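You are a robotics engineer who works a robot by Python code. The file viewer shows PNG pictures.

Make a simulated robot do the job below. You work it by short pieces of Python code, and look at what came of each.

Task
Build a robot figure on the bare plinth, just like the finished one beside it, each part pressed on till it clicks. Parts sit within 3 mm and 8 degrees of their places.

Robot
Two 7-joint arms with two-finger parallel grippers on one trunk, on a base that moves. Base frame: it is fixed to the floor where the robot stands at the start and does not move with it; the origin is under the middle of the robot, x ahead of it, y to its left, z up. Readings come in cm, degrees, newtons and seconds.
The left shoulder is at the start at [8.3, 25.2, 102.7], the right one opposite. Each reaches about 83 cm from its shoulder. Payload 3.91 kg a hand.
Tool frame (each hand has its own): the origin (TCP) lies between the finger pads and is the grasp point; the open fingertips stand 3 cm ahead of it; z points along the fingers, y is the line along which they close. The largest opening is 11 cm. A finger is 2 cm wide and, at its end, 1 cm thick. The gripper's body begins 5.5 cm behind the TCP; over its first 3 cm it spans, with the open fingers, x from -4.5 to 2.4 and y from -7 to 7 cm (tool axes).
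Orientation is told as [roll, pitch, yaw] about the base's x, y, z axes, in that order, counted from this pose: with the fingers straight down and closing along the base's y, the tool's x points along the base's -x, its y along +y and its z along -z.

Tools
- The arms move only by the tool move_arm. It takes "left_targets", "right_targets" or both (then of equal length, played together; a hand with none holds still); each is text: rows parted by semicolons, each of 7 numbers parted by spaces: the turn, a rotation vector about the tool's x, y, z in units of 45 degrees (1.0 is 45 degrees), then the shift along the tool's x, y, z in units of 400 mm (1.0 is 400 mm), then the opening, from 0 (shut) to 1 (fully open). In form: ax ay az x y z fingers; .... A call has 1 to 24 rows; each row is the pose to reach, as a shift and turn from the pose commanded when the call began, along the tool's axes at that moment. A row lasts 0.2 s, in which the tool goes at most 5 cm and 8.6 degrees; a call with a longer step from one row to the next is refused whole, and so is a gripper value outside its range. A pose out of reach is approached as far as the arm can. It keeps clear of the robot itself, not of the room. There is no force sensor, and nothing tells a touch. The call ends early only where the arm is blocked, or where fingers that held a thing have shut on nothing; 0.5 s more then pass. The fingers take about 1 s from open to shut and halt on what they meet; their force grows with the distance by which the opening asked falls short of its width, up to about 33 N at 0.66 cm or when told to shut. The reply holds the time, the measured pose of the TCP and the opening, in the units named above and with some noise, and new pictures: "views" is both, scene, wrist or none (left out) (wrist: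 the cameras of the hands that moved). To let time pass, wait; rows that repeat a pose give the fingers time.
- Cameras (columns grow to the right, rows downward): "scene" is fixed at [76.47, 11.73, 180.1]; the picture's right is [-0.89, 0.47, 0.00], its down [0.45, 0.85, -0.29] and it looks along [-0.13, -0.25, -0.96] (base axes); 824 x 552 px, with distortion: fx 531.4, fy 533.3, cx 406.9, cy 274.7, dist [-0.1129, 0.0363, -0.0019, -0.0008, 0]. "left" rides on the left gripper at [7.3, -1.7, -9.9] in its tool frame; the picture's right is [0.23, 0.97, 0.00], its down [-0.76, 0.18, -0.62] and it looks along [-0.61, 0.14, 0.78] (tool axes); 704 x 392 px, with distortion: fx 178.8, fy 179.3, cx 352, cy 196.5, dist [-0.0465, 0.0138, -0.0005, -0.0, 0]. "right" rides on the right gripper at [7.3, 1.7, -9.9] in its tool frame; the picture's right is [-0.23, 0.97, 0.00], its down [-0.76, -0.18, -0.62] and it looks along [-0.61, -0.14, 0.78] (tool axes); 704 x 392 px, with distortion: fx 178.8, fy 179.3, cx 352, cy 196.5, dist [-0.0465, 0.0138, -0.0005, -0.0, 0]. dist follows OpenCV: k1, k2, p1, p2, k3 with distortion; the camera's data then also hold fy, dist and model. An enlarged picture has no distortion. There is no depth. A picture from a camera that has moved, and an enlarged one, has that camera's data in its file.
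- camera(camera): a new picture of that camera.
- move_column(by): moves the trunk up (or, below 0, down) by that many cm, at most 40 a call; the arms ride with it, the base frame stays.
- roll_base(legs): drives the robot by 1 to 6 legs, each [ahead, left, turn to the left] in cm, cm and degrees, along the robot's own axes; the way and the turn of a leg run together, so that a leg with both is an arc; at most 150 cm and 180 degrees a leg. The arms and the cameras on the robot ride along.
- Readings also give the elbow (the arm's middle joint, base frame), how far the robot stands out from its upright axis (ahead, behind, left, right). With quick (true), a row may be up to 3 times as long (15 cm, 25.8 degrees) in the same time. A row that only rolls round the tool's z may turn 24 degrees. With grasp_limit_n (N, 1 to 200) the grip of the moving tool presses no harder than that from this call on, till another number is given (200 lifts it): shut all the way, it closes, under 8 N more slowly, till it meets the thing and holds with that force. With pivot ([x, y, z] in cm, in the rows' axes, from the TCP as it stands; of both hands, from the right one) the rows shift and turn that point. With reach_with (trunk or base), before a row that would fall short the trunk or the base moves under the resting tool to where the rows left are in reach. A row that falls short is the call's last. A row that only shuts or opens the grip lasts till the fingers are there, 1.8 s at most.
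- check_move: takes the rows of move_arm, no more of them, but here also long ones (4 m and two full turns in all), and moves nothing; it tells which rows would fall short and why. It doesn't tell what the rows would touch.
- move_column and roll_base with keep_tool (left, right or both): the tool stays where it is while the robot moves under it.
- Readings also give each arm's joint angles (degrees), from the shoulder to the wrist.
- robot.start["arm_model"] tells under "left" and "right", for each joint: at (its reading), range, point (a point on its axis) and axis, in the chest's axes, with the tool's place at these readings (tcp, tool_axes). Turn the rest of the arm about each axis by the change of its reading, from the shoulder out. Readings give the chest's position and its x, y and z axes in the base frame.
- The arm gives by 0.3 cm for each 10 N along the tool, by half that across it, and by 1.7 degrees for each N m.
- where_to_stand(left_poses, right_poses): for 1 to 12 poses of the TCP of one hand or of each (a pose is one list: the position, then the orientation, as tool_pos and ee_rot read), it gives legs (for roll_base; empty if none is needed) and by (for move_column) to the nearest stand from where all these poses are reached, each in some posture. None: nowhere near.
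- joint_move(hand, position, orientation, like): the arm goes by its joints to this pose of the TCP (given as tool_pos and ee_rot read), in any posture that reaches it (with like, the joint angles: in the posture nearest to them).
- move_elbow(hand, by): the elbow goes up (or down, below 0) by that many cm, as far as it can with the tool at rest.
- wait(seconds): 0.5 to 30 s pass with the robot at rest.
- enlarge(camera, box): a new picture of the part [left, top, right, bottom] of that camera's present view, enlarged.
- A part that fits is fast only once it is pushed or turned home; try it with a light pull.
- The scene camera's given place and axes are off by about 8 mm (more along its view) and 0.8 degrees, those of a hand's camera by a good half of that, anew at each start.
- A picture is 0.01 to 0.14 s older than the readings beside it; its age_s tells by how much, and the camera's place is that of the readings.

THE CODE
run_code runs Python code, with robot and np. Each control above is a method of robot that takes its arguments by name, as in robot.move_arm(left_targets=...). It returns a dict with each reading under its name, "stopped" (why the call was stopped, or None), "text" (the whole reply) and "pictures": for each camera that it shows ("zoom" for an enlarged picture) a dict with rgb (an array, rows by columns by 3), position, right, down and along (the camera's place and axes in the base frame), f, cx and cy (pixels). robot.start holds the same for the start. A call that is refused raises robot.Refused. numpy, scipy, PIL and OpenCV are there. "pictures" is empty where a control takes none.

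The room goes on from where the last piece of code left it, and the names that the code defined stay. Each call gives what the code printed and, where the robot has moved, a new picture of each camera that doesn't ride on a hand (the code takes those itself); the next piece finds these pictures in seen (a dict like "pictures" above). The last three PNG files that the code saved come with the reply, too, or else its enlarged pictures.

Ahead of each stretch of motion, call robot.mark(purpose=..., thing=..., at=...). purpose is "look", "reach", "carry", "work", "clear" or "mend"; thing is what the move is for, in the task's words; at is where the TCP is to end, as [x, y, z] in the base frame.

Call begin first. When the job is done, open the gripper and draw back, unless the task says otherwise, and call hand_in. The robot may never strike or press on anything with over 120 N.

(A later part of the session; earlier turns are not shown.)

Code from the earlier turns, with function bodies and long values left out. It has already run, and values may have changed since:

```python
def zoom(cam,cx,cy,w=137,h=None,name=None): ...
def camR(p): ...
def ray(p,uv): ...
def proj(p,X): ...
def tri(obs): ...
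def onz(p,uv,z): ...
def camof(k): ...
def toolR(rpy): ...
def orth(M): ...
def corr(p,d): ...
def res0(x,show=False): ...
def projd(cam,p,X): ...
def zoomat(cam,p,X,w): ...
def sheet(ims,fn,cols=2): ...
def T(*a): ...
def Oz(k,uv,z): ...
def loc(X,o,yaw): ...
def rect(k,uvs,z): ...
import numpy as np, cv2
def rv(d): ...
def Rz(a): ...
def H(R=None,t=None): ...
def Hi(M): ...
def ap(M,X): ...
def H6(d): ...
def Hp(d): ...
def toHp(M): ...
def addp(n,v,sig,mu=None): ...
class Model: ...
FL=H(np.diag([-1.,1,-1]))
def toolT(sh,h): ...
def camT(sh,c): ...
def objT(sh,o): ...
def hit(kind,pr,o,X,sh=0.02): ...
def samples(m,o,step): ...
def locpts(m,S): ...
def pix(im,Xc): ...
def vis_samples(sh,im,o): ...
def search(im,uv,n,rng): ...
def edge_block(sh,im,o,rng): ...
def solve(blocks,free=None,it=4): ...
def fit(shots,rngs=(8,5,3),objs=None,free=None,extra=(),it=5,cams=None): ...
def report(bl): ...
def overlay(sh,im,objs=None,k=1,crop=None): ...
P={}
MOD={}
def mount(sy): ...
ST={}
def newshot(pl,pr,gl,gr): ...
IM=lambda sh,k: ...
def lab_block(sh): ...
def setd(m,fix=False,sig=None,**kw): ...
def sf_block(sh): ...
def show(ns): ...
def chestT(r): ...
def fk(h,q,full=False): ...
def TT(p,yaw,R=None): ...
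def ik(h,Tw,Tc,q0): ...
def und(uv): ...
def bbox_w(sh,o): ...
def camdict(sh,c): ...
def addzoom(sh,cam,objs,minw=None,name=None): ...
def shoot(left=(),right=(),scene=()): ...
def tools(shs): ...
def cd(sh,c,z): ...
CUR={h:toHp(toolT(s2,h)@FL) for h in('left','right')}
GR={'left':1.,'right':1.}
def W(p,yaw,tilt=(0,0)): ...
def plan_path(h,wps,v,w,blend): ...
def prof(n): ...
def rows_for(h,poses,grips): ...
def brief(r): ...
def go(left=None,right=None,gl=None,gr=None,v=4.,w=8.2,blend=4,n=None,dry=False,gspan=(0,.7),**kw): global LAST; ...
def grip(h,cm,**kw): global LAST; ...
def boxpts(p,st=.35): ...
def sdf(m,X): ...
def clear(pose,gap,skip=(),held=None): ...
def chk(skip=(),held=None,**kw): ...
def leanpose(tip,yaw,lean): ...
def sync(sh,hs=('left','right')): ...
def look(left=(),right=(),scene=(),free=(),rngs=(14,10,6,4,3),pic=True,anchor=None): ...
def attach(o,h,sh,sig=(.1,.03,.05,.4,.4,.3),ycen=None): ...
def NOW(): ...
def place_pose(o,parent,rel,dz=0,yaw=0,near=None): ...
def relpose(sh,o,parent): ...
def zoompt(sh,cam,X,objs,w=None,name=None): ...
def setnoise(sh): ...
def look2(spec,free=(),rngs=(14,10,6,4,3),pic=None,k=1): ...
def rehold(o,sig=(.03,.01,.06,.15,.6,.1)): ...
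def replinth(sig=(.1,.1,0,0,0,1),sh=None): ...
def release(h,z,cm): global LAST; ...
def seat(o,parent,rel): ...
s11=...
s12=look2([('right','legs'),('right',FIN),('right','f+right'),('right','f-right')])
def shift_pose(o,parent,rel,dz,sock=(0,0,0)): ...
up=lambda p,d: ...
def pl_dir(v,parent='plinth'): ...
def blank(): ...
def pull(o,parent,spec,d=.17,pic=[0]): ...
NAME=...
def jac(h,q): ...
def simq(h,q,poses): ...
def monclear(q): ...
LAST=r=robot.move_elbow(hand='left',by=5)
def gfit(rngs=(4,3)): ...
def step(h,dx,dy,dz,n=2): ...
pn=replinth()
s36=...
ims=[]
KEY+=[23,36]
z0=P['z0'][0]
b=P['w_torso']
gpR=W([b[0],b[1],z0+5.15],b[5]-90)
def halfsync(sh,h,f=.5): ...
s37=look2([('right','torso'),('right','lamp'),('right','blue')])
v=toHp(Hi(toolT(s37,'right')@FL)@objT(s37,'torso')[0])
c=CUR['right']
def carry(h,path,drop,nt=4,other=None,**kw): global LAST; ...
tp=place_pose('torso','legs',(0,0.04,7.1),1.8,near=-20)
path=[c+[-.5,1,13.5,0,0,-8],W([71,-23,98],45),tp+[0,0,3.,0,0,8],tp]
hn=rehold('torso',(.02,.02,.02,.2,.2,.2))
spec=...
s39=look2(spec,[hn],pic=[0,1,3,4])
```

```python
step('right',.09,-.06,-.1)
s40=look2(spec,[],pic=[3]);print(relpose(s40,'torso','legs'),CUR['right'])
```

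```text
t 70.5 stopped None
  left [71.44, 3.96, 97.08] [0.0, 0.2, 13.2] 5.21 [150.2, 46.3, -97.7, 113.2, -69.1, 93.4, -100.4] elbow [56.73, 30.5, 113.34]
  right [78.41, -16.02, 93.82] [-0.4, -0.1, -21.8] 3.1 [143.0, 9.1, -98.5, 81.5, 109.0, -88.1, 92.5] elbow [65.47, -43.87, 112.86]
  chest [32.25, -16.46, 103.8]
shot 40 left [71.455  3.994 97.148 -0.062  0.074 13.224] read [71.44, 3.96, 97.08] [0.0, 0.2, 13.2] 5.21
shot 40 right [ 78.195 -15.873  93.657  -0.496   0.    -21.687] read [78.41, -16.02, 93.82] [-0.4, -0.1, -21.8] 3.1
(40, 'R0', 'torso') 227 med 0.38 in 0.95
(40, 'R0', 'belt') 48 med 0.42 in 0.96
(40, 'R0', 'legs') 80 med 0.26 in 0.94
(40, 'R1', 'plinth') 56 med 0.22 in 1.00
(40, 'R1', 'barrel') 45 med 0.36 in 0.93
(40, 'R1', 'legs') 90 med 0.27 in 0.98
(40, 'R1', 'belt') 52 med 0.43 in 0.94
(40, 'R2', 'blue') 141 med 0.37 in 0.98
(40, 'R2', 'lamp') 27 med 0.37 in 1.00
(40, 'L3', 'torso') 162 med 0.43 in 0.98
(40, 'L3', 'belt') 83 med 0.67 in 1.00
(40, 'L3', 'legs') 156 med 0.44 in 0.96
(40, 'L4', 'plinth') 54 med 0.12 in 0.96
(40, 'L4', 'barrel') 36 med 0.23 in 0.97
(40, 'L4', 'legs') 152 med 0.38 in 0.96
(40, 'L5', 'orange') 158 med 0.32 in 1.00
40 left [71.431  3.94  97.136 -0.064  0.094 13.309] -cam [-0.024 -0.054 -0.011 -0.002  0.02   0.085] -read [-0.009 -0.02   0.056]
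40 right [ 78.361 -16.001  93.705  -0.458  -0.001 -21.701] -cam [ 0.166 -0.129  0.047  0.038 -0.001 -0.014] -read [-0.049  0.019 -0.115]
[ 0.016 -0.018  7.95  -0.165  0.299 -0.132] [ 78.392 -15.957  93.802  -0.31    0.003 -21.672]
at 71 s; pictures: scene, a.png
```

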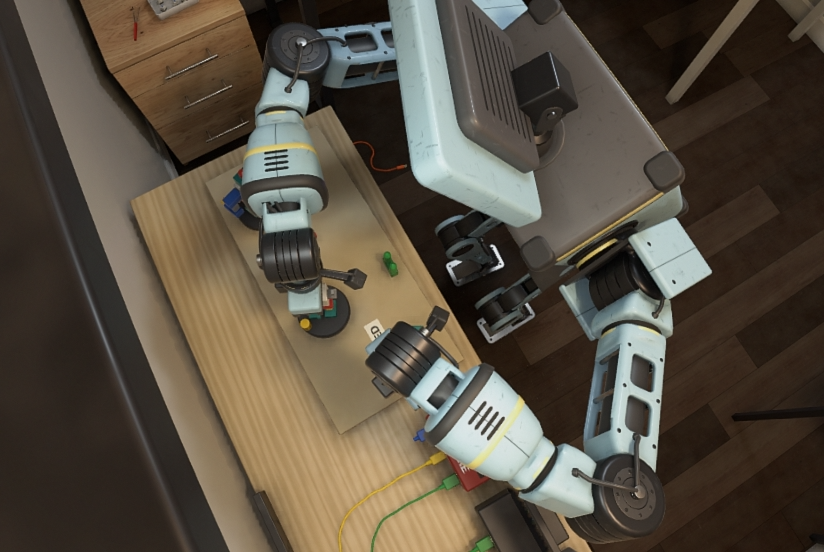

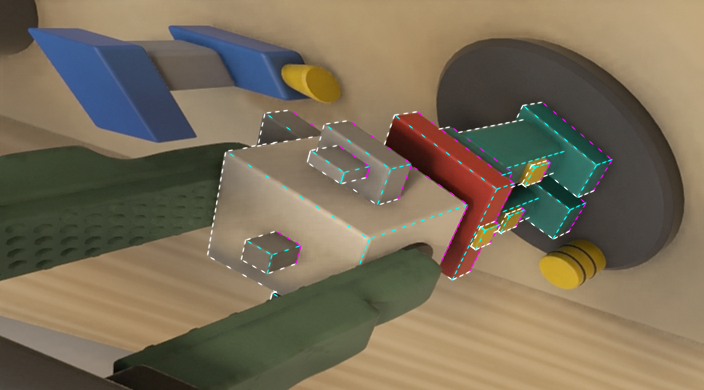

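```python
import io,contextlib
def quiet(f,*a,**k):
    with contextlib.redirect_stdout(io.StringIO()): return f(*a,**k)
def insert(o,parent,rel,pegtop,spec,first=(0,0,-.38),over=.7,pic=[0,3]):
    h=ST[o][1][1];rel=np.array(rel,float)
    robot.mark(purpose='work',thing='press the '+NAME[o]+' on till it clicks',at=up(CUR[h],-.85)[:3].round(1).tolist())
    quiet(step,h,*first,n=3);s=quiet(look2,spec,[],pic=pic);v=relpose(s,o,parent);print('entry',s['id'],v,CUR[h])
    if v[2]>pegtop-.09: print('NOT IN');return False
    e=np.clip(rel[:2]-v[:2],-.08,.08)*.6
    step(h,e[0],e[1],-(v[2]-rel[2])-over,n=5)
    hn=rehold(o,(.02,.02,.06,.2,.4,.2));pn=replinth((.1,.1,0,.3,.3,1))
    s=look2(spec,[hn,pn],pic=pic);print('pressed',s['id'],relpose(s,o,parent),CUR[h]);return True
insert('torso','legs',(0,0,7.1),7.89,spec)
```

```text
entry 41 [ 0.02  -0.017  7.698 -0.111  0.337 -0.13 ] [ 78.392 -15.957  93.422  -0.31    0.003 -21.672]
t 72.5 stopped None
  left [71.33, 3.89, 97.29] [0.0, 0.1, 13.2] 5.21 [150.2, 46.3, -97.7, 113.2, -69.1, 93.3, -100.5] elbow [56.73, 30.5, 113.34]
  right [78.31, -16.02, 92.81] [-0.2, -0.1, -21.7] 3.1 [142.0, 9.3, -98.6, 82.0, 108.2, -87.3, 92.7] elbow [65.65, -44.16, 112.68]
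  chest [32.27, -16.44, 103.9]
shot 42 left [71.241  3.859 97.184 -0.065  0.02  13.273] read [71.33, 3.89, 97.29] [0.0, 0.1, 13.2] 5.21
shot 42 right [ 78.196 -16.035  92.823  -0.189   0.014 -21.644] read [78.31, -16.02, 92.81] [-0.2, -0.1, -21.7] 3.1
(42, 'R0', 'torso') 229 med 0.38 in 0.94
(42, 'R0', 'belt') 41 med 0.47 in 0.98
(42, 'R0', 'legs') 85 med 0.21 in 0.98
(42, 'R1', 'plinth') 55 med 0.24 in 1.00
(42, 'R1', 'barrel') 33 med 0.51 in 0.91
(42, 'R1', 'legs') 89 med 0.18 in 0.99
(42, 'R1', 'belt') 44 med 0.42 in 0.98
(42, 'R2', 'blue') 145 med 0.29 in 0.99
(42, 'R2', 'lamp') 26 med 0.55 in 0.85
(42, 'L3', 'torso') 162 med 0.50 in 0.99
(42, 'L3', 'belt') 78 med 0.56 in 1.00
(42, 'L3', 'legs') 154 med 0.40 in 0.95
(42, 'L4', 'plinth') 54 med 0.10 in 0.94
(42, 'L4', 'barrel') 36 med 0.32 in 0.97
(42, 'L4', 'legs') 155 med 0.39 in 0.95
(42, 'L5', 'orange') 158 med 0.31 in 0.99
42 left [71.321  3.919 97.185 -0.053  0.042 13.314] -cam [0.08  0.06  0.001 0.011 0.022 0.041] -read [-0.009  0.029 -0.105]
42 right [ 78.342 -16.021  92.881  -0.193  -0.012 -21.615] -cam [ 0.146  0.014  0.058 -0.003 -0.026  0.029] -read [ 0.032 -0.001  0.071]
h_torso_42 [ 0.057  0.007 -5.019  0.009 -0.095 89.741] [0.011 0.007 0.016 0.111 0.143 0.086]
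w_plinth_42 [ 78.396 -16.062   0.     -0.048  -0.006  67.924] [0.013 0.013 0.    0.077 0.088 0.105]
pressed 42 [-0.002 -0.008  7.12  -0.156  0.092 -0.02 ] [ 78.378 -15.964  92.124  -0.31    0.003 -21.672]
at 73 s; pictures: scene, a.png
```

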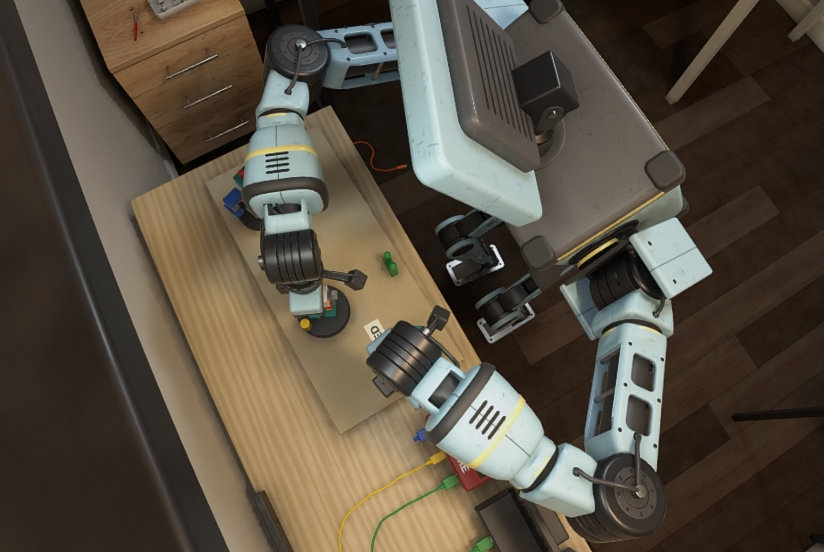

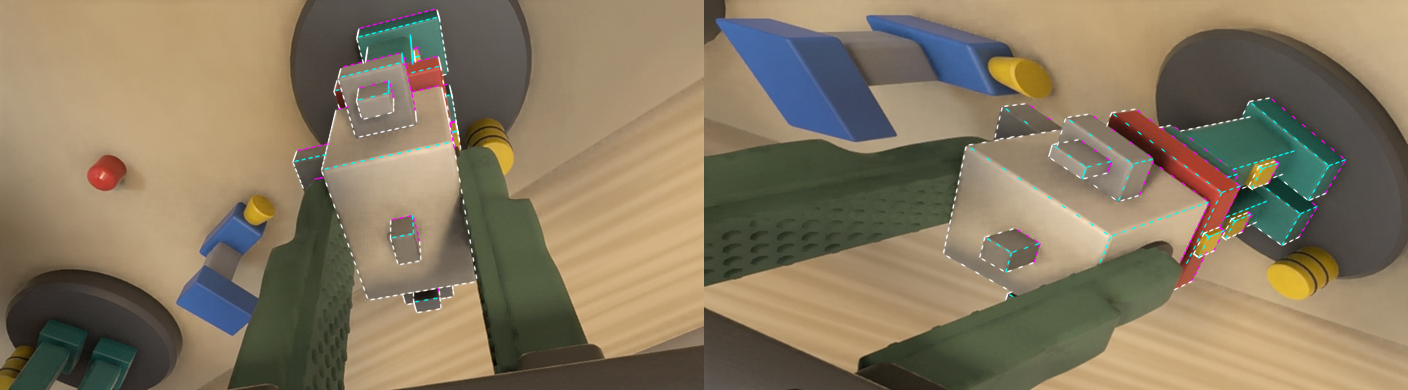

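```python
def report(bl):
    r=[(b['tag'][1:],len(b['sg']),round(float(np.median(np.abs(b['f']()*b['sg']))),2)) for b in bl];print('fit med',np.median([x[2] for x in r]),'worst',sorted([x for x in r if x[1]>15],key=lambda x:-x[2])[:3])
zs=pull('torso','legs',spec,d=.25,pic=[0,3])
```

```text
t 73.3 stopped None
  left [71.6, 3.85, 97.12] [0.0, 0.2, 13.2] 5.21 [150.2, 46.3, -97.7, 113.2, -69.1, 93.4, -100.5] elbow [56.73, 30.5, 113.34]
  right [78.35, -15.99, 92.85] [-0.4, 0.0, -21.7] 3.1 [142.1, 9.2, -98.4, 82.0, 108.2, -87.7, 92.8] elbow [65.96, -43.87, 112.49]
  chest [32.36, -16.47, 103.83]
shot 43 left [71.406  3.881 97.011 -0.132  0.096 13.301] read [71.6, 3.85, 97.12] [0.0, 0.2, 13.2] 5.21
shot 43 right [ 78.279 -15.98   92.908  -0.475   0.073 -21.596] read [78.35, -15.99, 92.85] [-0.4, 0.0, -21.7] 3.1
fit med 0.37 worst [(('R1', 'barrel'), 33, 0.6), (('R2', 'lamp'), 26, 0.48), (('L3', 'belt'), 78, 0.47)]
43 left [71.468  3.959 97.074 -0.082  0.122 13.277] -cam [ 0.062  0.078  0.063  0.05   0.026 -0.025] -read [-0.132  0.109 -0.046]
43 right [ 78.377 -15.983  92.882  -0.477   0.097 -21.619] -cam [ 0.098 -0.003 -0.026 -0.002  0.024 -0.023] -read [0.027 0.007 0.032]
h_torso_43 [ 0.063  0.005 -5.022 -0.035 -0.113 89.721] [0.011 0.007 0.015 0.109 0.137 0.086]
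w_plinth_43 [ 78.412 -16.092  -0.009  -0.338   0.078  67.864] [0.016 0.018 0.031 0.08  0.093 0.106]
rel [-0.005 -0.01   7.126 -0.15   0.141  0.017]
at 73 s; pictures: scene, a.png
```

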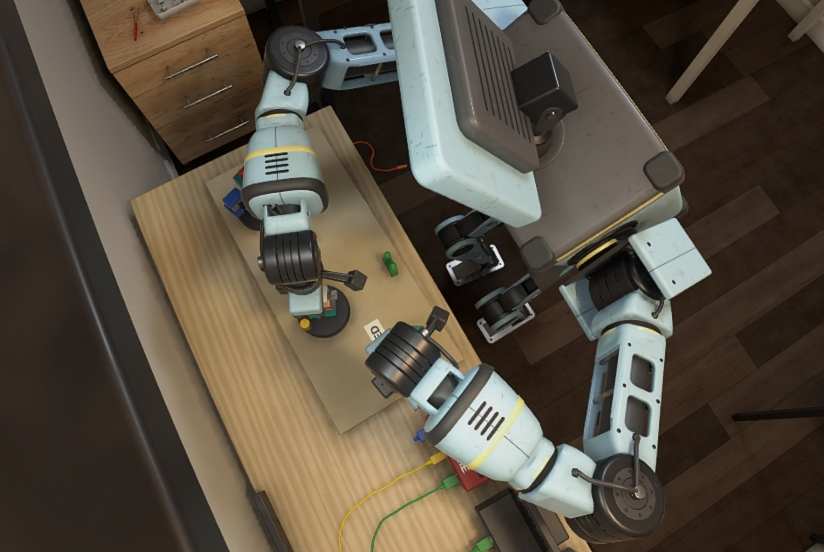

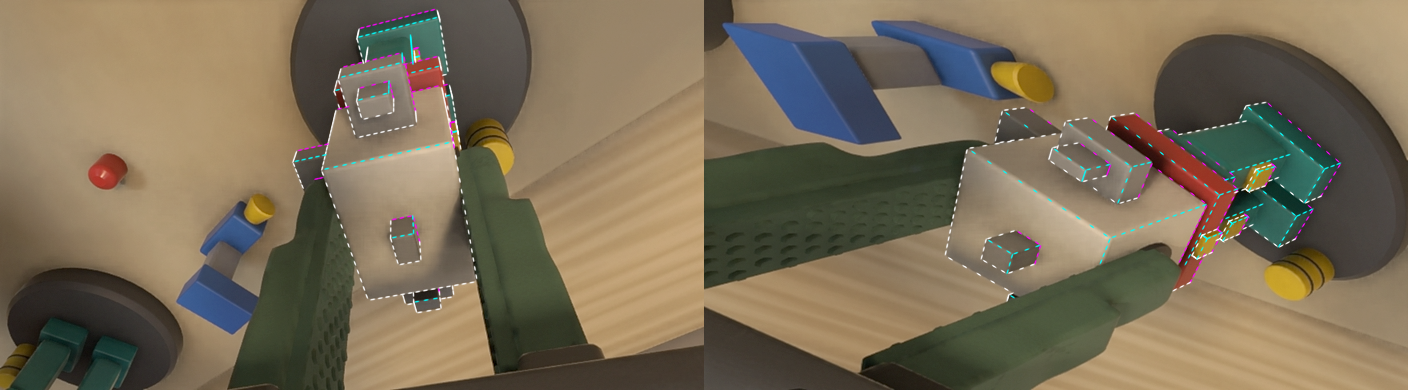

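```python
def pullmore(o,parent,spec,d=.2,pic=[0,3]):
    step(ST[o][1][1],0,0,d)
    hn=rehold(o,(.02,.02,.04,.2,.3,.2));pn=replinth((.15,.15,.2,1.,1.,1))
    s=look2(spec,[hn,pn],pic=pic);print('rel',relpose(s,o,parent))
pullmore('torso','legs',spec)
```

```text
t 74.1 stopped None
  left [71.59, 3.84, 97.14] [0.0, 0.2, 13.2] 5.21 [150.2, 46.3, -97.7, 113.2, -69.1, 93.4, -100.5] elbow [56.73, 30.5, 113.34]
  right [78.42, -15.91, 93.2] [-0.5, 0.0, -21.7] 3.1 [142.3, 9.2, -98.2, 81.7, 108.3, -88.0, 92.7] elbow [66.01, -44.06, 112.72]
  chest [32.34, -16.48, 103.84]
shot 44 left [71.399  3.871 97.023 -0.127  0.083 13.295] read [71.59, 3.84, 97.14] [0.0, 0.2, 13.2] 5.21
shot 44 right [ 78.435 -15.907  93.173  -0.497   0.042 -21.721] read [78.42, -15.91, 93.2] [-0.5, 0.0, -21.7] 3.1
fit med 0.35 worst [(('L3', 'belt'), 79, 0.61), (('L3', 'torso'), 165, 0.46), (('R0', 'belt'), 41, 0.45)]
44 left [71.447  3.947 97.117 -0.089  0.108 13.288] -cam [ 0.048  0.076  0.094  0.038  0.025 -0.007] -read [-0.143  0.107 -0.023]
44 right [ 78.397 -16.014  93.212  -0.535   0.054 -21.727] -cam [-0.038 -0.107  0.039 -0.038  0.012 -0.007] -read [-0.023 -0.104  0.012]
h_torso_44 [ 0.066  0.003 -5.029 -0.071 -0.126 89.746] [0.011 0.007 0.015 0.108 0.137 0.086]
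w_plinth_44 [ 78.446 -16.142   0.315  -0.418   0.033  67.847] [0.016 0.018 0.031 0.08  0.093 0.106]
rel [-0.007 -0.01   7.127 -0.153  0.156 -0.05 ]
at 74 s; pictures: scene, a.png
```

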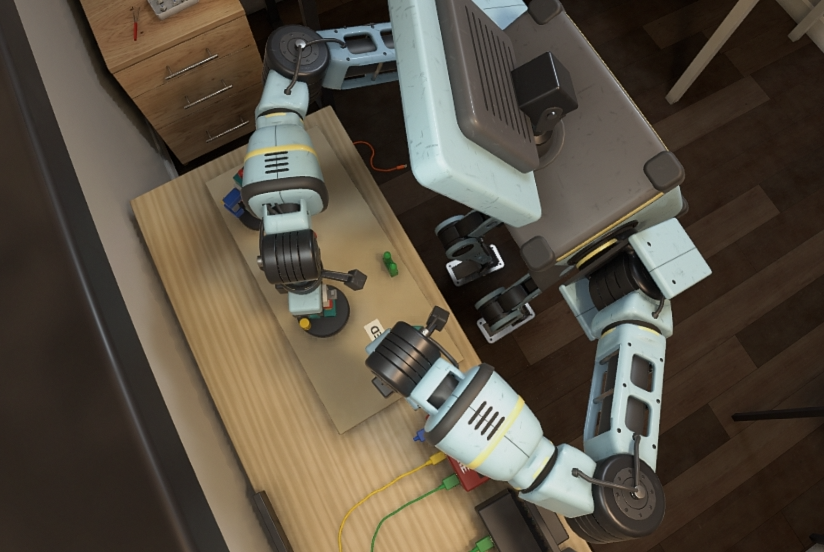

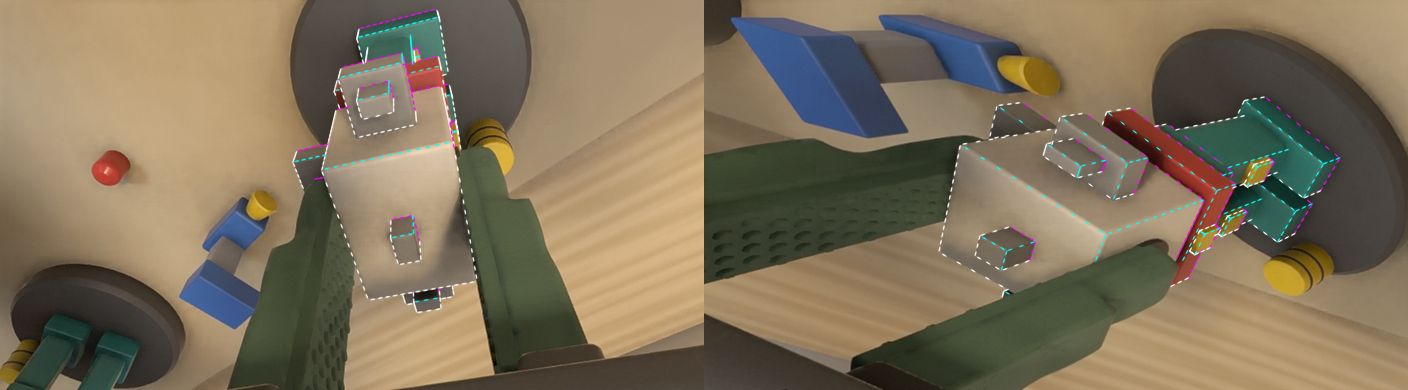

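```python
def release(h,z,cm):
    global LAST
    c=CUR[h].copy();c[2]=z
    LAST=r=robot.move_arm(**{h+'_targets':rows_for(h,[(c+CUR[h])/2,c,c],[GR[h],GR[h],cm/11])});CUR[h]=c;GR[h]=cm/11;brief(r)
robot.mark(purpose='clear',thing='torso',at=[78.4,-16,99])
release('right',92.72,5.0)
seat('torso','legs',(0,0,7.12));pn=replinth((.15,.15,0,0,0,1))
Tb=objT(NOW(),'blue')[0];gpR=W(ap(Tb,[0,-.5,7.3]),P['w_blue'][5]-90);print(gpR)
path=[up(CUR['right'],6),W([80.8,-26.5,98],0),up(gpR,2.6)]
chk(right=path,blend=2.5,v=3.5)
```

```text
t 75.0 stopped None
  left [71.58, 3.85, 97.13] [0.0, 0.2, 13.2] 5.21 [150.2, 46.3, -97.7, 113.2, -69.1, 93.4, -100.4] elbow [56.73, 30.5, 113.34]
  right [78.47, -15.99, 92.67] [-0.4, -0.2, -21.7] 5.0 [141.8, 9.3, -98.4, 82.1, 107.8, -87.6, 92.9] elbow [65.71, -44.39, 112.23]
  chest [32.33, -16.46, 103.84]
[ 81.628 -28.914  86.414   0.      0.     10.492]
right 9 rows [('torso', (0.86, 0)), ('blue', (2.03, 8)), ('Fpack', (2.68, 8)), ('legs', (3.25, 0)), ('belt', (3.5, 0))]
hands apart 21.0
at 75 s; pictures: scene
```

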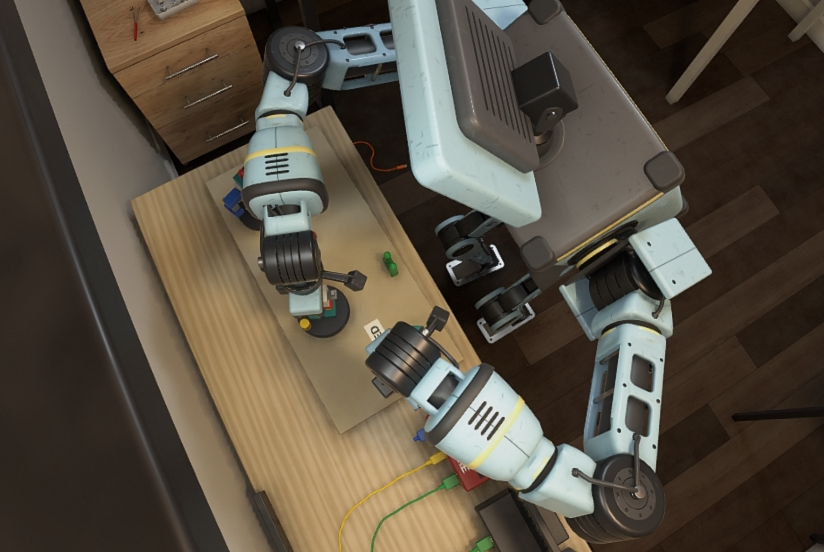

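```python
robot.mark(purpose='reach',thing='blue arm',at=gpR[:3].round(1).tolist())
path=[up(CUR['right'],7),W([80.8,-26.5,98.5],0),up(gpR,2.6)]
go(right=path,blend=2.5,v=3.2)
s45=look2([('right','blue'),('right','lamp'),('right',['Fplinth','Flegs']),('right','plinth',['legs','barrel']),('left',['torso','belt'],['legs']),('left','plinth',['barrel','legs']),('left','orange'),('scene',['plinth','torso'],['legs','belt','barrel'])],[pn,'r_torso','r_belt'],pic=[0,3,4,7]);print(CUR['right'],clear(gpR,5))
```

```text
t 77.5 stopped None
  left [71.57, 3.84, 97.14] [0.0, 0.2, 13.2] 5.21 [150.3, 46.3, -97.7, 113.2, -69.1, 93.4, -100.4] elbow [56.73, 30.5, 113.34]
  right [81.56, -29.0, 89.1] [0.0, 0.1, 10.6] 5.0 [136.8, 27.7, -98.6, 89.8, 101.1, -87.4, 50.4] elbow [64.28, -54.3, 108.97]
  chest [32.32, -16.47, 103.8]
shot 45 left [71.379  3.881 97.013 -0.132  0.081 13.302] read [71.57, 3.84, 97.14] [0.0, 0.2, 13.2] 5.21
shot 45 right [ 81.377 -29.007  89.046   0.018  -0.049  10.662] read [81.56, -29.0, 89.1] [0.0, 0.1, 10.6] 5.0
fit med 0.42 worst [(('R2', 'Flegs'), 136, 0.6), (('R3', 'legs'), 116, 0.55), (('L4', 'belt'), 83, 0.54)]
45 left [71.429  3.937 97.139 -0.083  0.11  13.306] -cam [0.05  0.056 0.127 0.049 0.029 0.005] -read [-0.141  0.097 -0.001]
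45 right [ 81.511 -29.025  89.019   0.055  -0.059  10.721] -cam [ 0.134 -0.018 -0.027  0.036 -0.01   0.058] -read [-0.049 -0.025 -0.081]
w_plinth_45 [ 78.464 -16.131   0.      0.      0.     67.933] [0.004 0.006 0.    0.    0.    0.106]
r_torso [-0.005 -0.004  7.122 -0.124  0.212  0.012] [0.008 0.008 0.013 0.114 0.112 0.135]
r_belt [ 0.076 -0.028  6.017 -0.016 -0.    -0.227] [0.011 0.014 0.021 0.192 0.193 0.294]
[ 81.628 -28.914  89.014   0.      0.     10.492] [('blue', 1.55), ('Fpack', 2.56), ('Fblue', 3.77)]
at 77 s; pictures: scene, a.png
```

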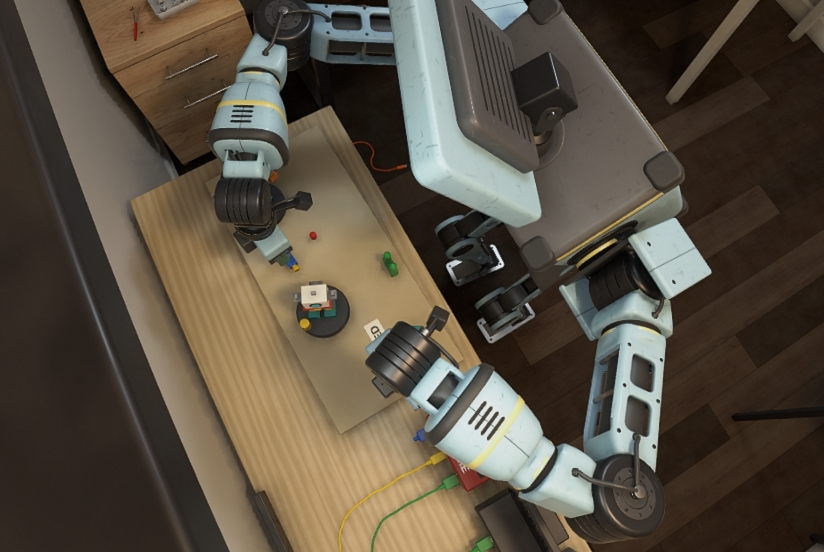

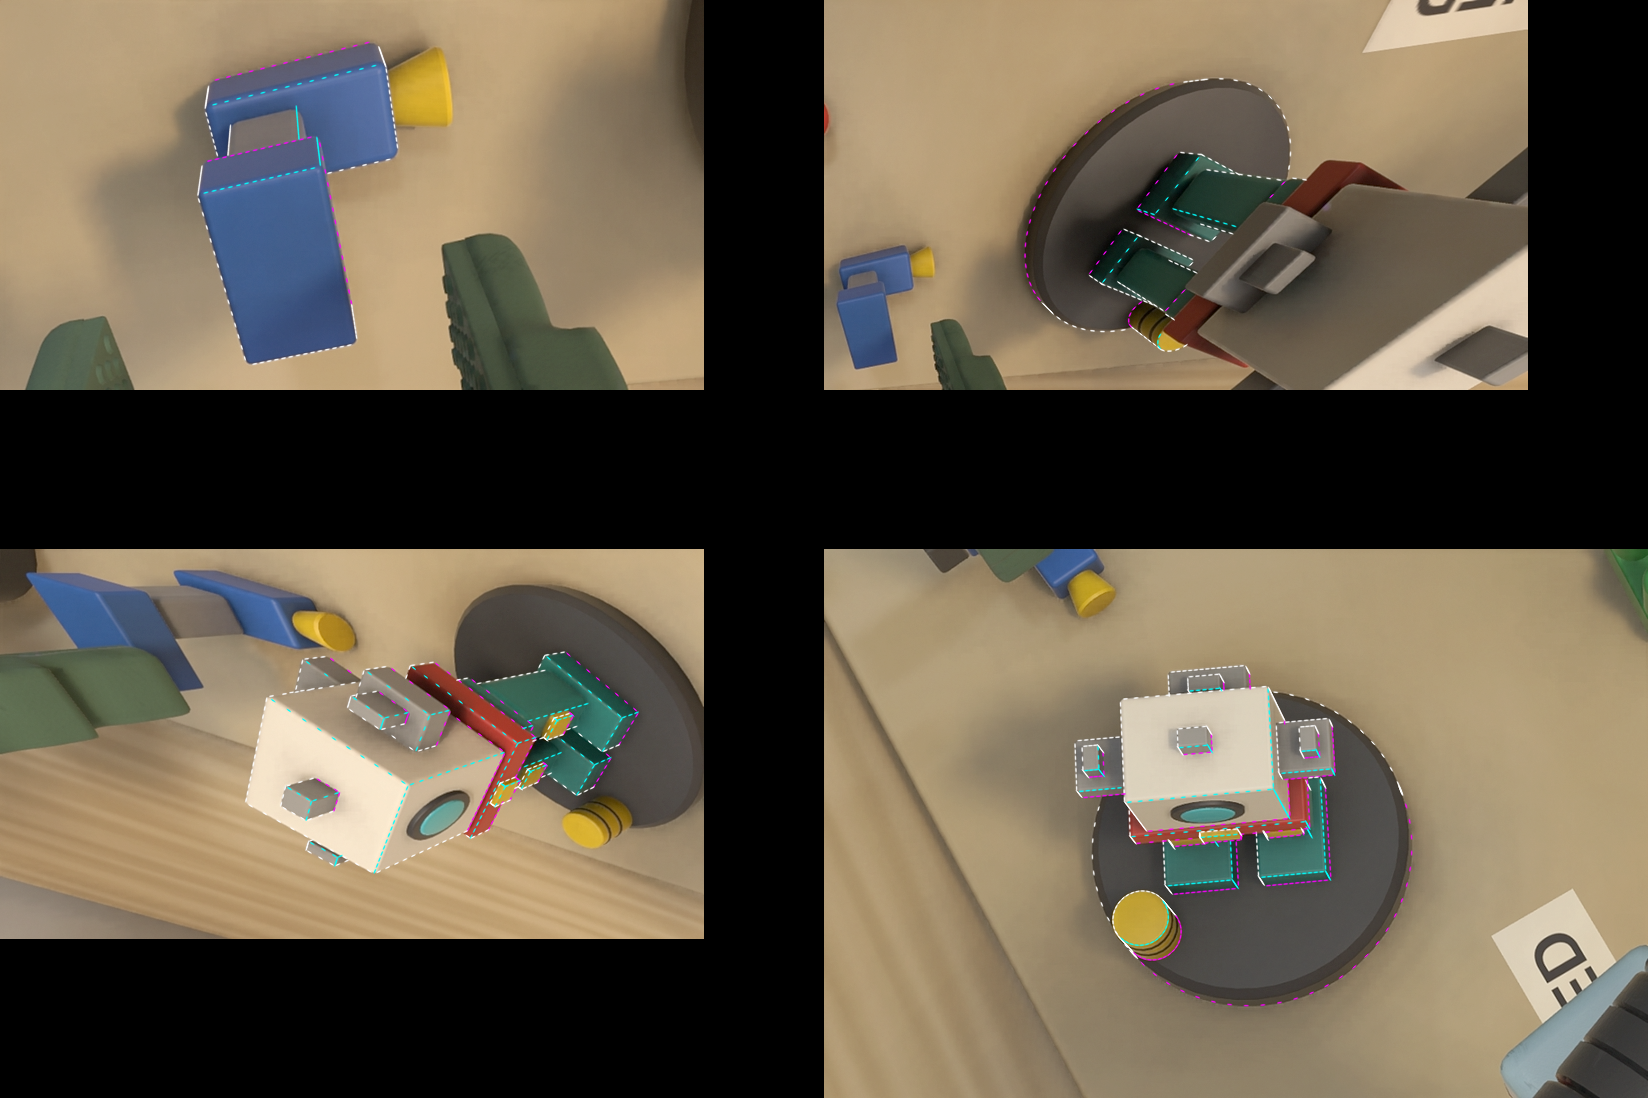

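```python
addzoom(s45,'right',['Fblue','Ftorso'])['objs']=['Fblue','Ftorso','Fbelt','Fpack','Forange']
KEY+=[37,45];gfit();show(['z0','w_blue','r_Fblue','r_Forange','r_torso']);z0=P['z0'][0];print(MOD['blue'].d())
Tb=objT(NOW(),'blue')[0];gpR=W(ap(Tb,[0,-.5,7.3]),P['w_blue'][5]-90)
halfsync(s45,'right',.7)
go(right=[gpR],v=1.5)
sp=[('right','blue'),('right','lamp'),('right',['Fplinth','Flegs']),('right','plinth',['legs','barrel']),('left','blue',['torso','belt','legs','plinth']),('left','orange'),('scene','blue')]
s46=look2(sp)
v=toHp(Hi(toolT(s46,'right')@FL)@objT(s46,'blue')[0]);print(v);assert abs(v[1])<.2
grip('right',0)
hn=attach('blue','right',s46,sig=(.04,.06,.03,.5,.4,.3),ycen=0)
s47=look2(sp,[hn],pic=[0,4])
tp=place_pose('blue','torso',(0,4.05,-1.68),2.0,near=-20);print(tp)
c=CUR['right'];path=[c+[-1,1,11,0,0,0],W([72.5,-19,99],-15),tp+np.r_[pl_dir([0,1.,3]),0,0,0],tp]
chk(right=path,held='blue',blend=3,v=3.2)
```

```text
z0 [79.12] [0.032]
w_blue [ 81.137 -28.999   0.      0.      0.    100.394] [0.022 0.021 0.    0.    0.    0.094]
r_Fblue [ 0.001  4.056 -1.69   0.     0.     0.   ] [0.011 0.005 0.017 0.    0.    0.   ]
r_Forange [-0.016 -4.048 -1.674  0.     0.     0.   ] [0.008 0.005 0.014 0.    0.    0.   ]
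r_torso [-0.005 -0.003  7.122 -0.106  0.162  0.053] [0.009 0.01  0.013 0.126 0.124 0.149]
{'x': 0.996, 'y': 1.645, 's0': 4.225, 's1': 5.599, 'ux': 0.684, 'u0': -0.045, 'u1': 1.346, 'f0': -1.082, 'f1': 2.399, 'fy0': -0.145, 'fy1': 1.739, 'fh': 1.588, 'r': 0.1, 'r2': 0.17}
t 78.6 stopped None
  left [71.58, 3.83, 97.13] [0.0, 0.2, 13.2] 5.21 [150.3, 46.3, -97.6, 113.2, -69.1, 93.4, -100.4] elbow [56.73, 30.5, 113.34]
  right [81.73, -29.02, 86.2] [0.1, 0.1, 10.1] 5.0 [134.2, 27.6, -99.5, 89.9, 98.8, -85.3, 51.1] elbow [64.29, -54.38, 107.56]
  chest [32.33, -16.48, 103.8]
shot 46 left [71.389  3.871 97.013 -0.125  0.083 13.29 ] read [71.58, 3.83, 97.13] [0.0, 0.2, 13.2] 5.21
shot 46 right [ 81.559 -28.894  86.294   0.015   0.042  10.228] read [81.73, -29.02, 86.2] [0.1, 0.1, 10.1] 5.0
fit med 0.445 worst [(('L4', 'belt'), 20, 0.99), (('L4', 'torso'), 115, 0.72), (('S6', 'blue'), 17, 0.61)]
46 left [71.436  3.915 97.146 -0.042  0.128 13.288] -cam [ 0.046  0.044  0.133  0.083  0.046 -0.002] -read [-0.144  0.085  0.016]
46 right [ 81.67  -29.017  86.321   0.013   0.049  10.17 ] -cam [ 0.112 -0.122  0.027 -0.002  0.007 -0.058] -read [-0.06   0.003  0.121]
[-0.516  0.109 -7.202 -0.021 -0.046 90.224]
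t 79.6 stopped None
  left [71.57, 3.84, 97.14] [0.0, 0.2, 13.2] 5.21 [150.3, 46.3, -97.6, 113.2, -69.1, 93.4, -100.5] elbow [56.73, 30.5, 113.34]
  right [81.73, -29.01, 86.21] [0.1, 0.1, 10.1] 1.93 [134.2, 27.6, -99.5, 89.9, 98.8, -85.3, 51.1] elbow [64.29, -54.38, 107.56]
  chest [32.33, -16.47, 103.8]
before closing [-0.516  0.109 -7.202 -0.021 -0.046 90.224]
shot 47 left [71.38   3.871 97.013 -0.129  0.079 13.297] read [71.57, 3.84, 97.14] [0.0, 0.2, 13.2] 5.21
shot 47 right [ 81.551 -28.892  86.306   0.031   0.027  10.227] read [81.73, -29.01, 86.21] [0.1, 0.1, 10.1] 1.93
fit med 0.4 worst [(('L4', 'belt'), 20, 0.79), (('L4', 'torso'), 116, 0.73), (('S6', 'blue'), 26, 0.65)]
47 left [71.443  3.921 97.138 -0.062  0.119 13.282] -cam [ 0.064  0.05   0.125  0.067  0.04  -0.015] -read [-0.127  0.081 -0.002]
47 right [ 81.678 -29.005  86.335   0.011   0.022  10.167] -cam [ 0.127 -0.114  0.029 -0.02  -0.005 -0.06 ] -read [-0.052  0.005  0.125]
h_blue_46 [-0.479  0.048 -7.174  0.465 -0.295 90.323] [0.009 0.007 0.014 0.11  0.129 0.173]
[ 75.182 -14.773  95.356  -0.564   0.426 -22.169]
right 11 rows [('torso', (0.1, 10)), ('belt', (1.35, 10)), ('legs', (2.18, 10)), ('Fpack', (2.7, 0)), ('Fblue', (4.11, 0))]
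hands apart 18.7
at 80 s; pictures: scene, a.png
```

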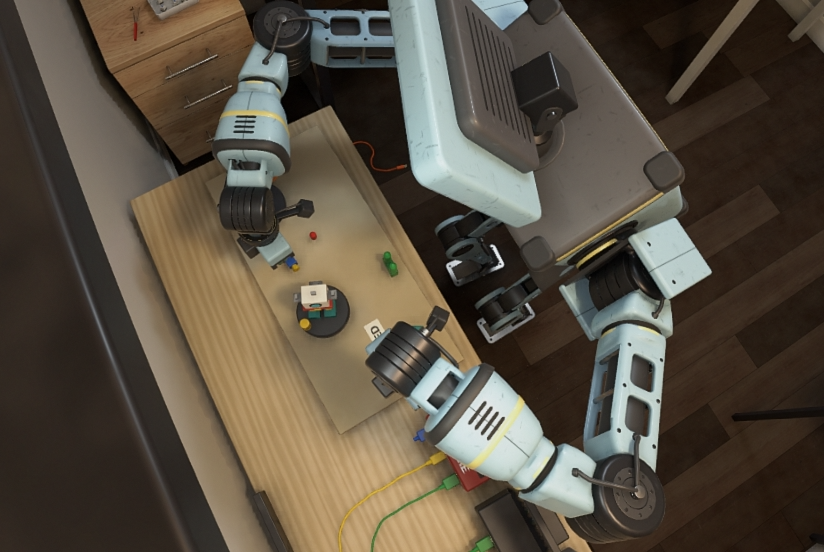

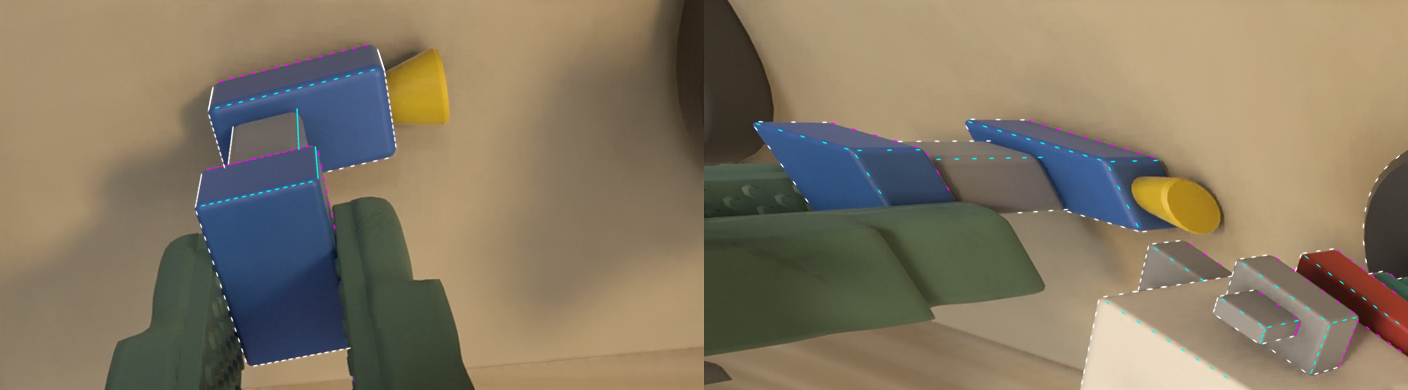

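```python
def carry(h,path,end,nt=4,other=None,**kw):
    global LAST
    a={h:path};a.update(other or {})
    PO,G=go(dry=True,**a,**kw);N=len(PO[h])
    for k in PO:
        PO[k]=np.vstack([PO[k]]+[PO[k][-1]+((end-PO[k][-1])*(i+1)/nt if k==h else 0) for i in range(nt)]);G[k]=np.r_[G[k],[G[k][-1]]*nt]
    chunks=[np.arange(N+nt)] if N+nt<=24 else [np.arange(N),np.arange(N,N+nt)] if N<=24 else [np.arange(24),np.arange(24,N+nt)]
    for idx in chunks:
        LAST=r=robot.move_arm(**{k+'_targets':rows_for(k,PO[k][idx],G[k][idx]) for k in PO})
        for k in PO: CUR[k]=PO[k][idx[-1]].copy();GR[k]=G[k][idx[-1]]
        if r['stopped']: print(r['text']);raise RuntimeError('stopped')
    brief(r)
PB=lambda y,dz:place_pose('blue','torso',(0,4.05+y,-1.7),dz,near=-20)
path=[c+[-1,1,11,0,0,0],W([72.5,-19,99],-15),PB(1.8,4.5),PB(.9,1.6)]
chk(right=path,held='blue',blend=3,v=3.2);print(clear(PB(.12,1.12),1.93,held='blue'))
robot.mark(purpose='carry',thing='blue arm',at=PB(0,0)[:3].round(1).tolist())
carry('right',path,PB(.12,1.12),blend=3,v=3.2)
hn=rehold('blue',(.03,.03,.02,.3,.3,.2))
spec=[('right','blue',['torso','belt','legs']),('right','torso',['blue','belt']),('right','plinth',['barrel','legs','belt']),('right',['Fplinth','lamp'],['Flegs']),('left',['torso','blue'],['legs','belt']),('left','plinth',['barrel','legs']),('left','orange')]
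s48=look2(spec,[hn],pic=[0,1,4,5]);print(relpose(s48,'blue','torso'),CUR['right'])
def sockrel(s,o,parent,sock): return ap(Hi(objT(s,parent)[0])@objT(s,o)[0],sock)
print(sockrel(s48,'blue','torso',[0,-.85,4.2]))
```

```text
right 11 rows [('torso', (0.83, 10)), ('belt', (2.15, 10)), ('Fpack', (2.7, 0)), ('legs', (2.73, 10)), ('Fblue', (4.12, 0))]
hands apart 18.3
[('torso', 0.32), ('belt', 1.37), ('legs', 1.83)]
t 82.9 stopped None
  left [71.58, 3.84, 97.13] [0.0, 0.2, 13.2] 5.21 [150.2, 46.3, -97.7, 113.2, -69.1, 93.4, -100.4] elbow [56.73, 30.5, 113.34]
  right [75.31, -14.71, 94.23] [-0.8, 0.3, -22.3] 1.92 [144.5, 8.5, -97.6, 86.3, 110.6, -87.9, 98.2] elbow [65.24, -43.44, 113.74]
  chest [32.33, -16.48, 103.82]
shot 48 left [71.389  3.871 97.013 -0.13   0.081 13.297] read [71.58, 3.84, 97.13] [0.0, 0.2, 13.2] 5.21
shot 48 right [ 75.156 -14.714  94.254  -0.694   0.559 -22.125] read [75.31, -14.71, 94.23] [-0.8, 0.3, -22.3] 1.92
fit med 0.34 worst [(('L4', 'belt'), 62, 0.66), (('L4', 'blue'), 93, 0.57), (('R3', 'Flegs'), 142, 0.53)]
48 left [71.428  3.936 97.148 -0.081  0.11  13.307] -cam [0.039 0.065 0.135 0.049 0.029 0.01 ] -read [-0.152  0.096  0.018]
48 right [ 75.278 -14.684  94.269  -0.718   0.587 -22.112] -cam [ 0.122  0.03   0.015 -0.023  0.029  0.013] -read [-0.032  0.026  0.039]
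h_blue_48 [-0.485  0.045 -7.169  0.492 -0.27  90.418] [0.009 0.006 0.013 0.086 0.115 0.136]
[ 0.093  4.015 -0.761  0.118  0.174  0.152] [ 75.071 -14.733  94.456  -0.564   0.426 -22.169]
[0.108 3.156 3.437]
at 83 s; pictures: scene, a.png
```

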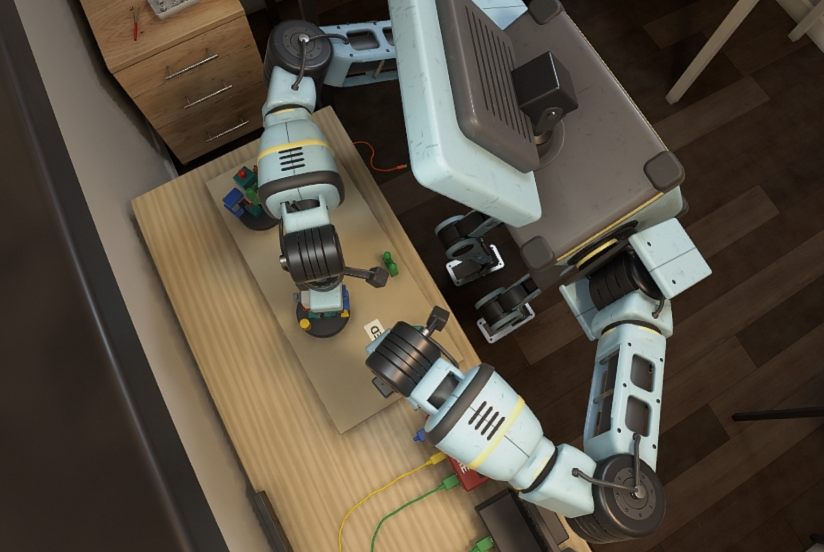

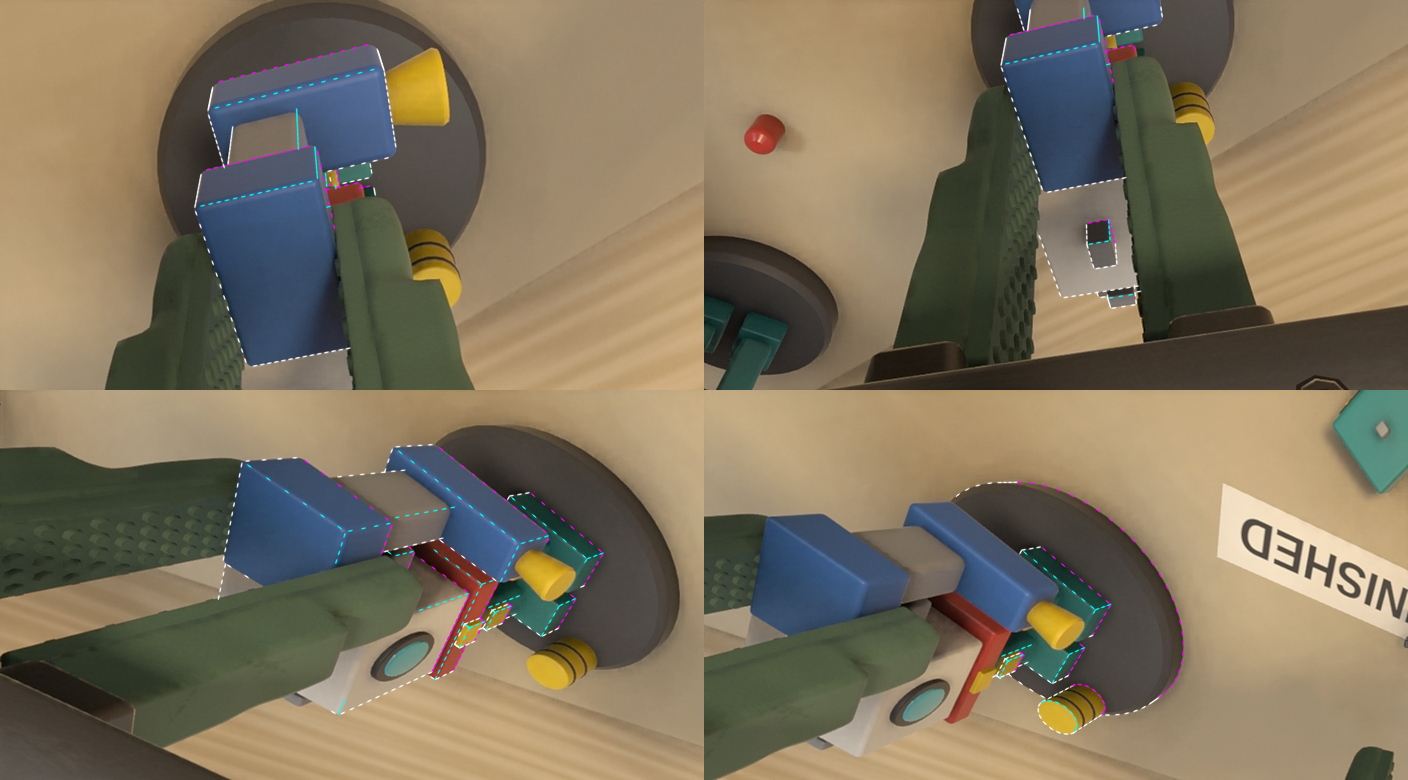

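```python
step('right',-.08,.03,-.08)
s49=look2(spec,[],pic=[4]);print(sockrel(s49,'blue','torso',[0,-.85,4.2]),CUR['right'])
```

```text
t 83.6 stopped None
  left [71.57, 3.84, 97.14] [0.0, 0.2, 13.2] 5.21 [150.2, 46.3, -97.7, 113.2, -69.1, 93.4, -100.5] elbow [56.73, 30.5, 113.34]
  right [75.2, -14.76, 94.38] [-0.7, 0.3, -22.2] 1.92 [144.6, 8.7, -97.5, 86.7, 110.7, -87.9, 98.4] elbow [65.61, -43.77, 113.72]
  chest [32.32, -16.48, 103.82]
shot 49 left [71.38   3.871 97.013 -0.129  0.079 13.297] read [71.57, 3.84, 97.14] [0.0, 0.2, 13.2] 5.21
shot 49 right [ 74.933 -14.714  94.39   -0.752   0.442 -22.031] read [75.2, -14.76, 94.38] [-0.7, 0.3, -22.2] 1.92
fit med 0.34 worst [(('L4', 'belt'), 62, 0.72), (('R3', 'Flegs'), 142, 0.65), (('R0', 'blue'), 163, 0.48)]
49 left [71.445  3.935 97.119 -0.09   0.09  13.285] -cam [ 0.065  0.064  0.106  0.039  0.011 -0.012] -read [-0.125  0.095 -0.021]
49 right [ 75.166 -14.72   94.322  -0.714   0.514 -22.078] -cam [ 0.233 -0.006 -0.068  0.038  0.072 -0.047] -read [-0.034  0.04  -0.058]
[0.035 3.242 3.491] [ 75.013 -14.796  94.376  -0.564   0.426 -22.169]
at 84 s; pictures: scene, a.png
```

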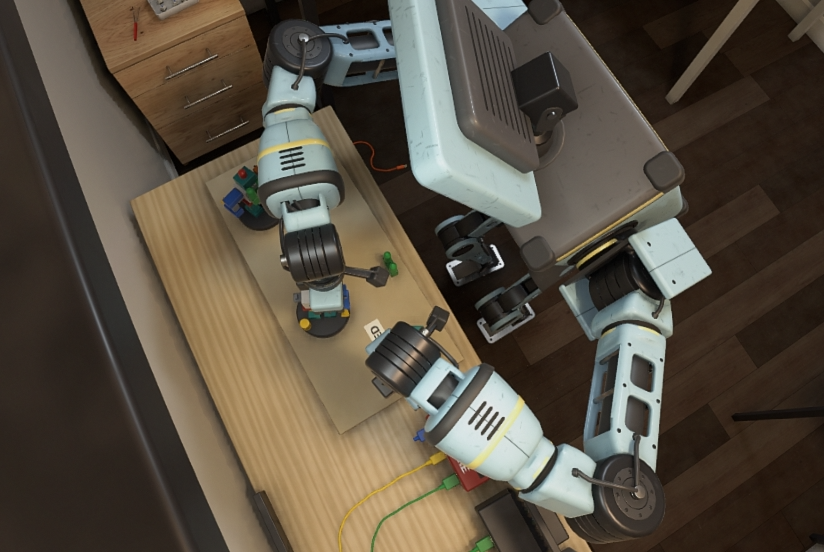

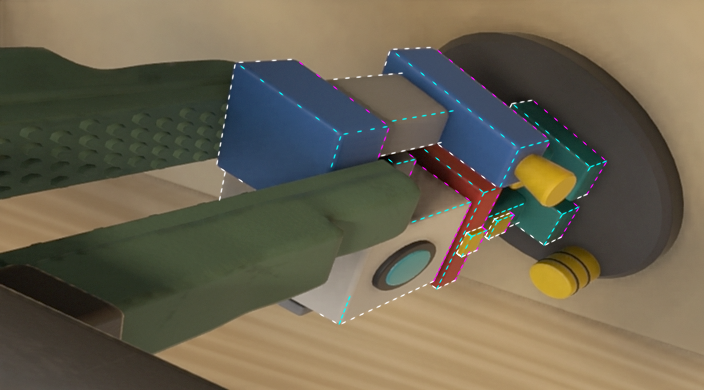

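```python
insert('blue','torso',(0,4.05,-1.7),-.9,spec,first=(-.015,-.02,-.5),over=.65,pic=[0,4])
```

```text
entry 50 [-0.004  4.066 -1.21   0.086  0.17   0.146] [ 75.026 -14.817  93.876  -0.564   0.426 -22.169]
t 86.1 stopped None
  left [71.45, 3.85, 97.1] [0.0, 0.1, 13.2] 5.21 [150.2, 46.3, -97.7, 113.2, -69.1, 93.4, -100.4] elbow [56.73, 30.5, 113.34]
  right [75.18, -14.71, 93.24] [-0.4, 0.0, -22.2] 1.92 [144.4, 8.8, -98.9, 87.6, 110.3, -86.0, 98.6] elbow [65.18, -43.85, 113.74]
  chest [32.11, -16.45, 103.81]
shot 51 left [71.304  4.029 97.146  0.01   0.127 13.418] read [71.45, 3.85, 97.1] [0.0, 0.1, 13.2] 5.21
shot 51 right [ 74.988 -14.756  93.384  -0.511   0.239 -22.157] read [75.18, -14.71, 93.24] [-0.4, 0.0, -22.2] 1.92
fit med 0.32 worst [(('R3', 'Fplinth'), 46, 0.57), (('L4', 'belt'), 70, 0.48), (('L4', 'legs'), 85, 0.47)]
51 left [71.396  3.873 97.162  0.026  0.135 13.374] -cam [ 0.092 -0.156  0.016  0.015  0.008 -0.043] -read [-0.054  0.023  0.062]
51 right [ 75.159 -14.77   93.316  -0.546   0.252 -22.183] -cam [ 0.17  -0.014 -0.067 -0.035  0.013 -0.027] -read [-0.021 -0.06   0.076]
h_blue_51 [-0.493  0.044 -7.134  0.386 -0.314 90.466] [0.009 0.006 0.016 0.084 0.121 0.136]
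w_plinth_51 [ 78.477 -16.114   0.     -0.02   -0.225  67.78 ] [0.017 0.018 0.    0.076 0.084 0.156]
pressed 51 [-0.008  4.05  -1.666  0.042  0.063  0.238] [ 75.036 -14.818  92.737  -0.564   0.426 -22.169]
at 86 s; pictures: scene, a.png
```

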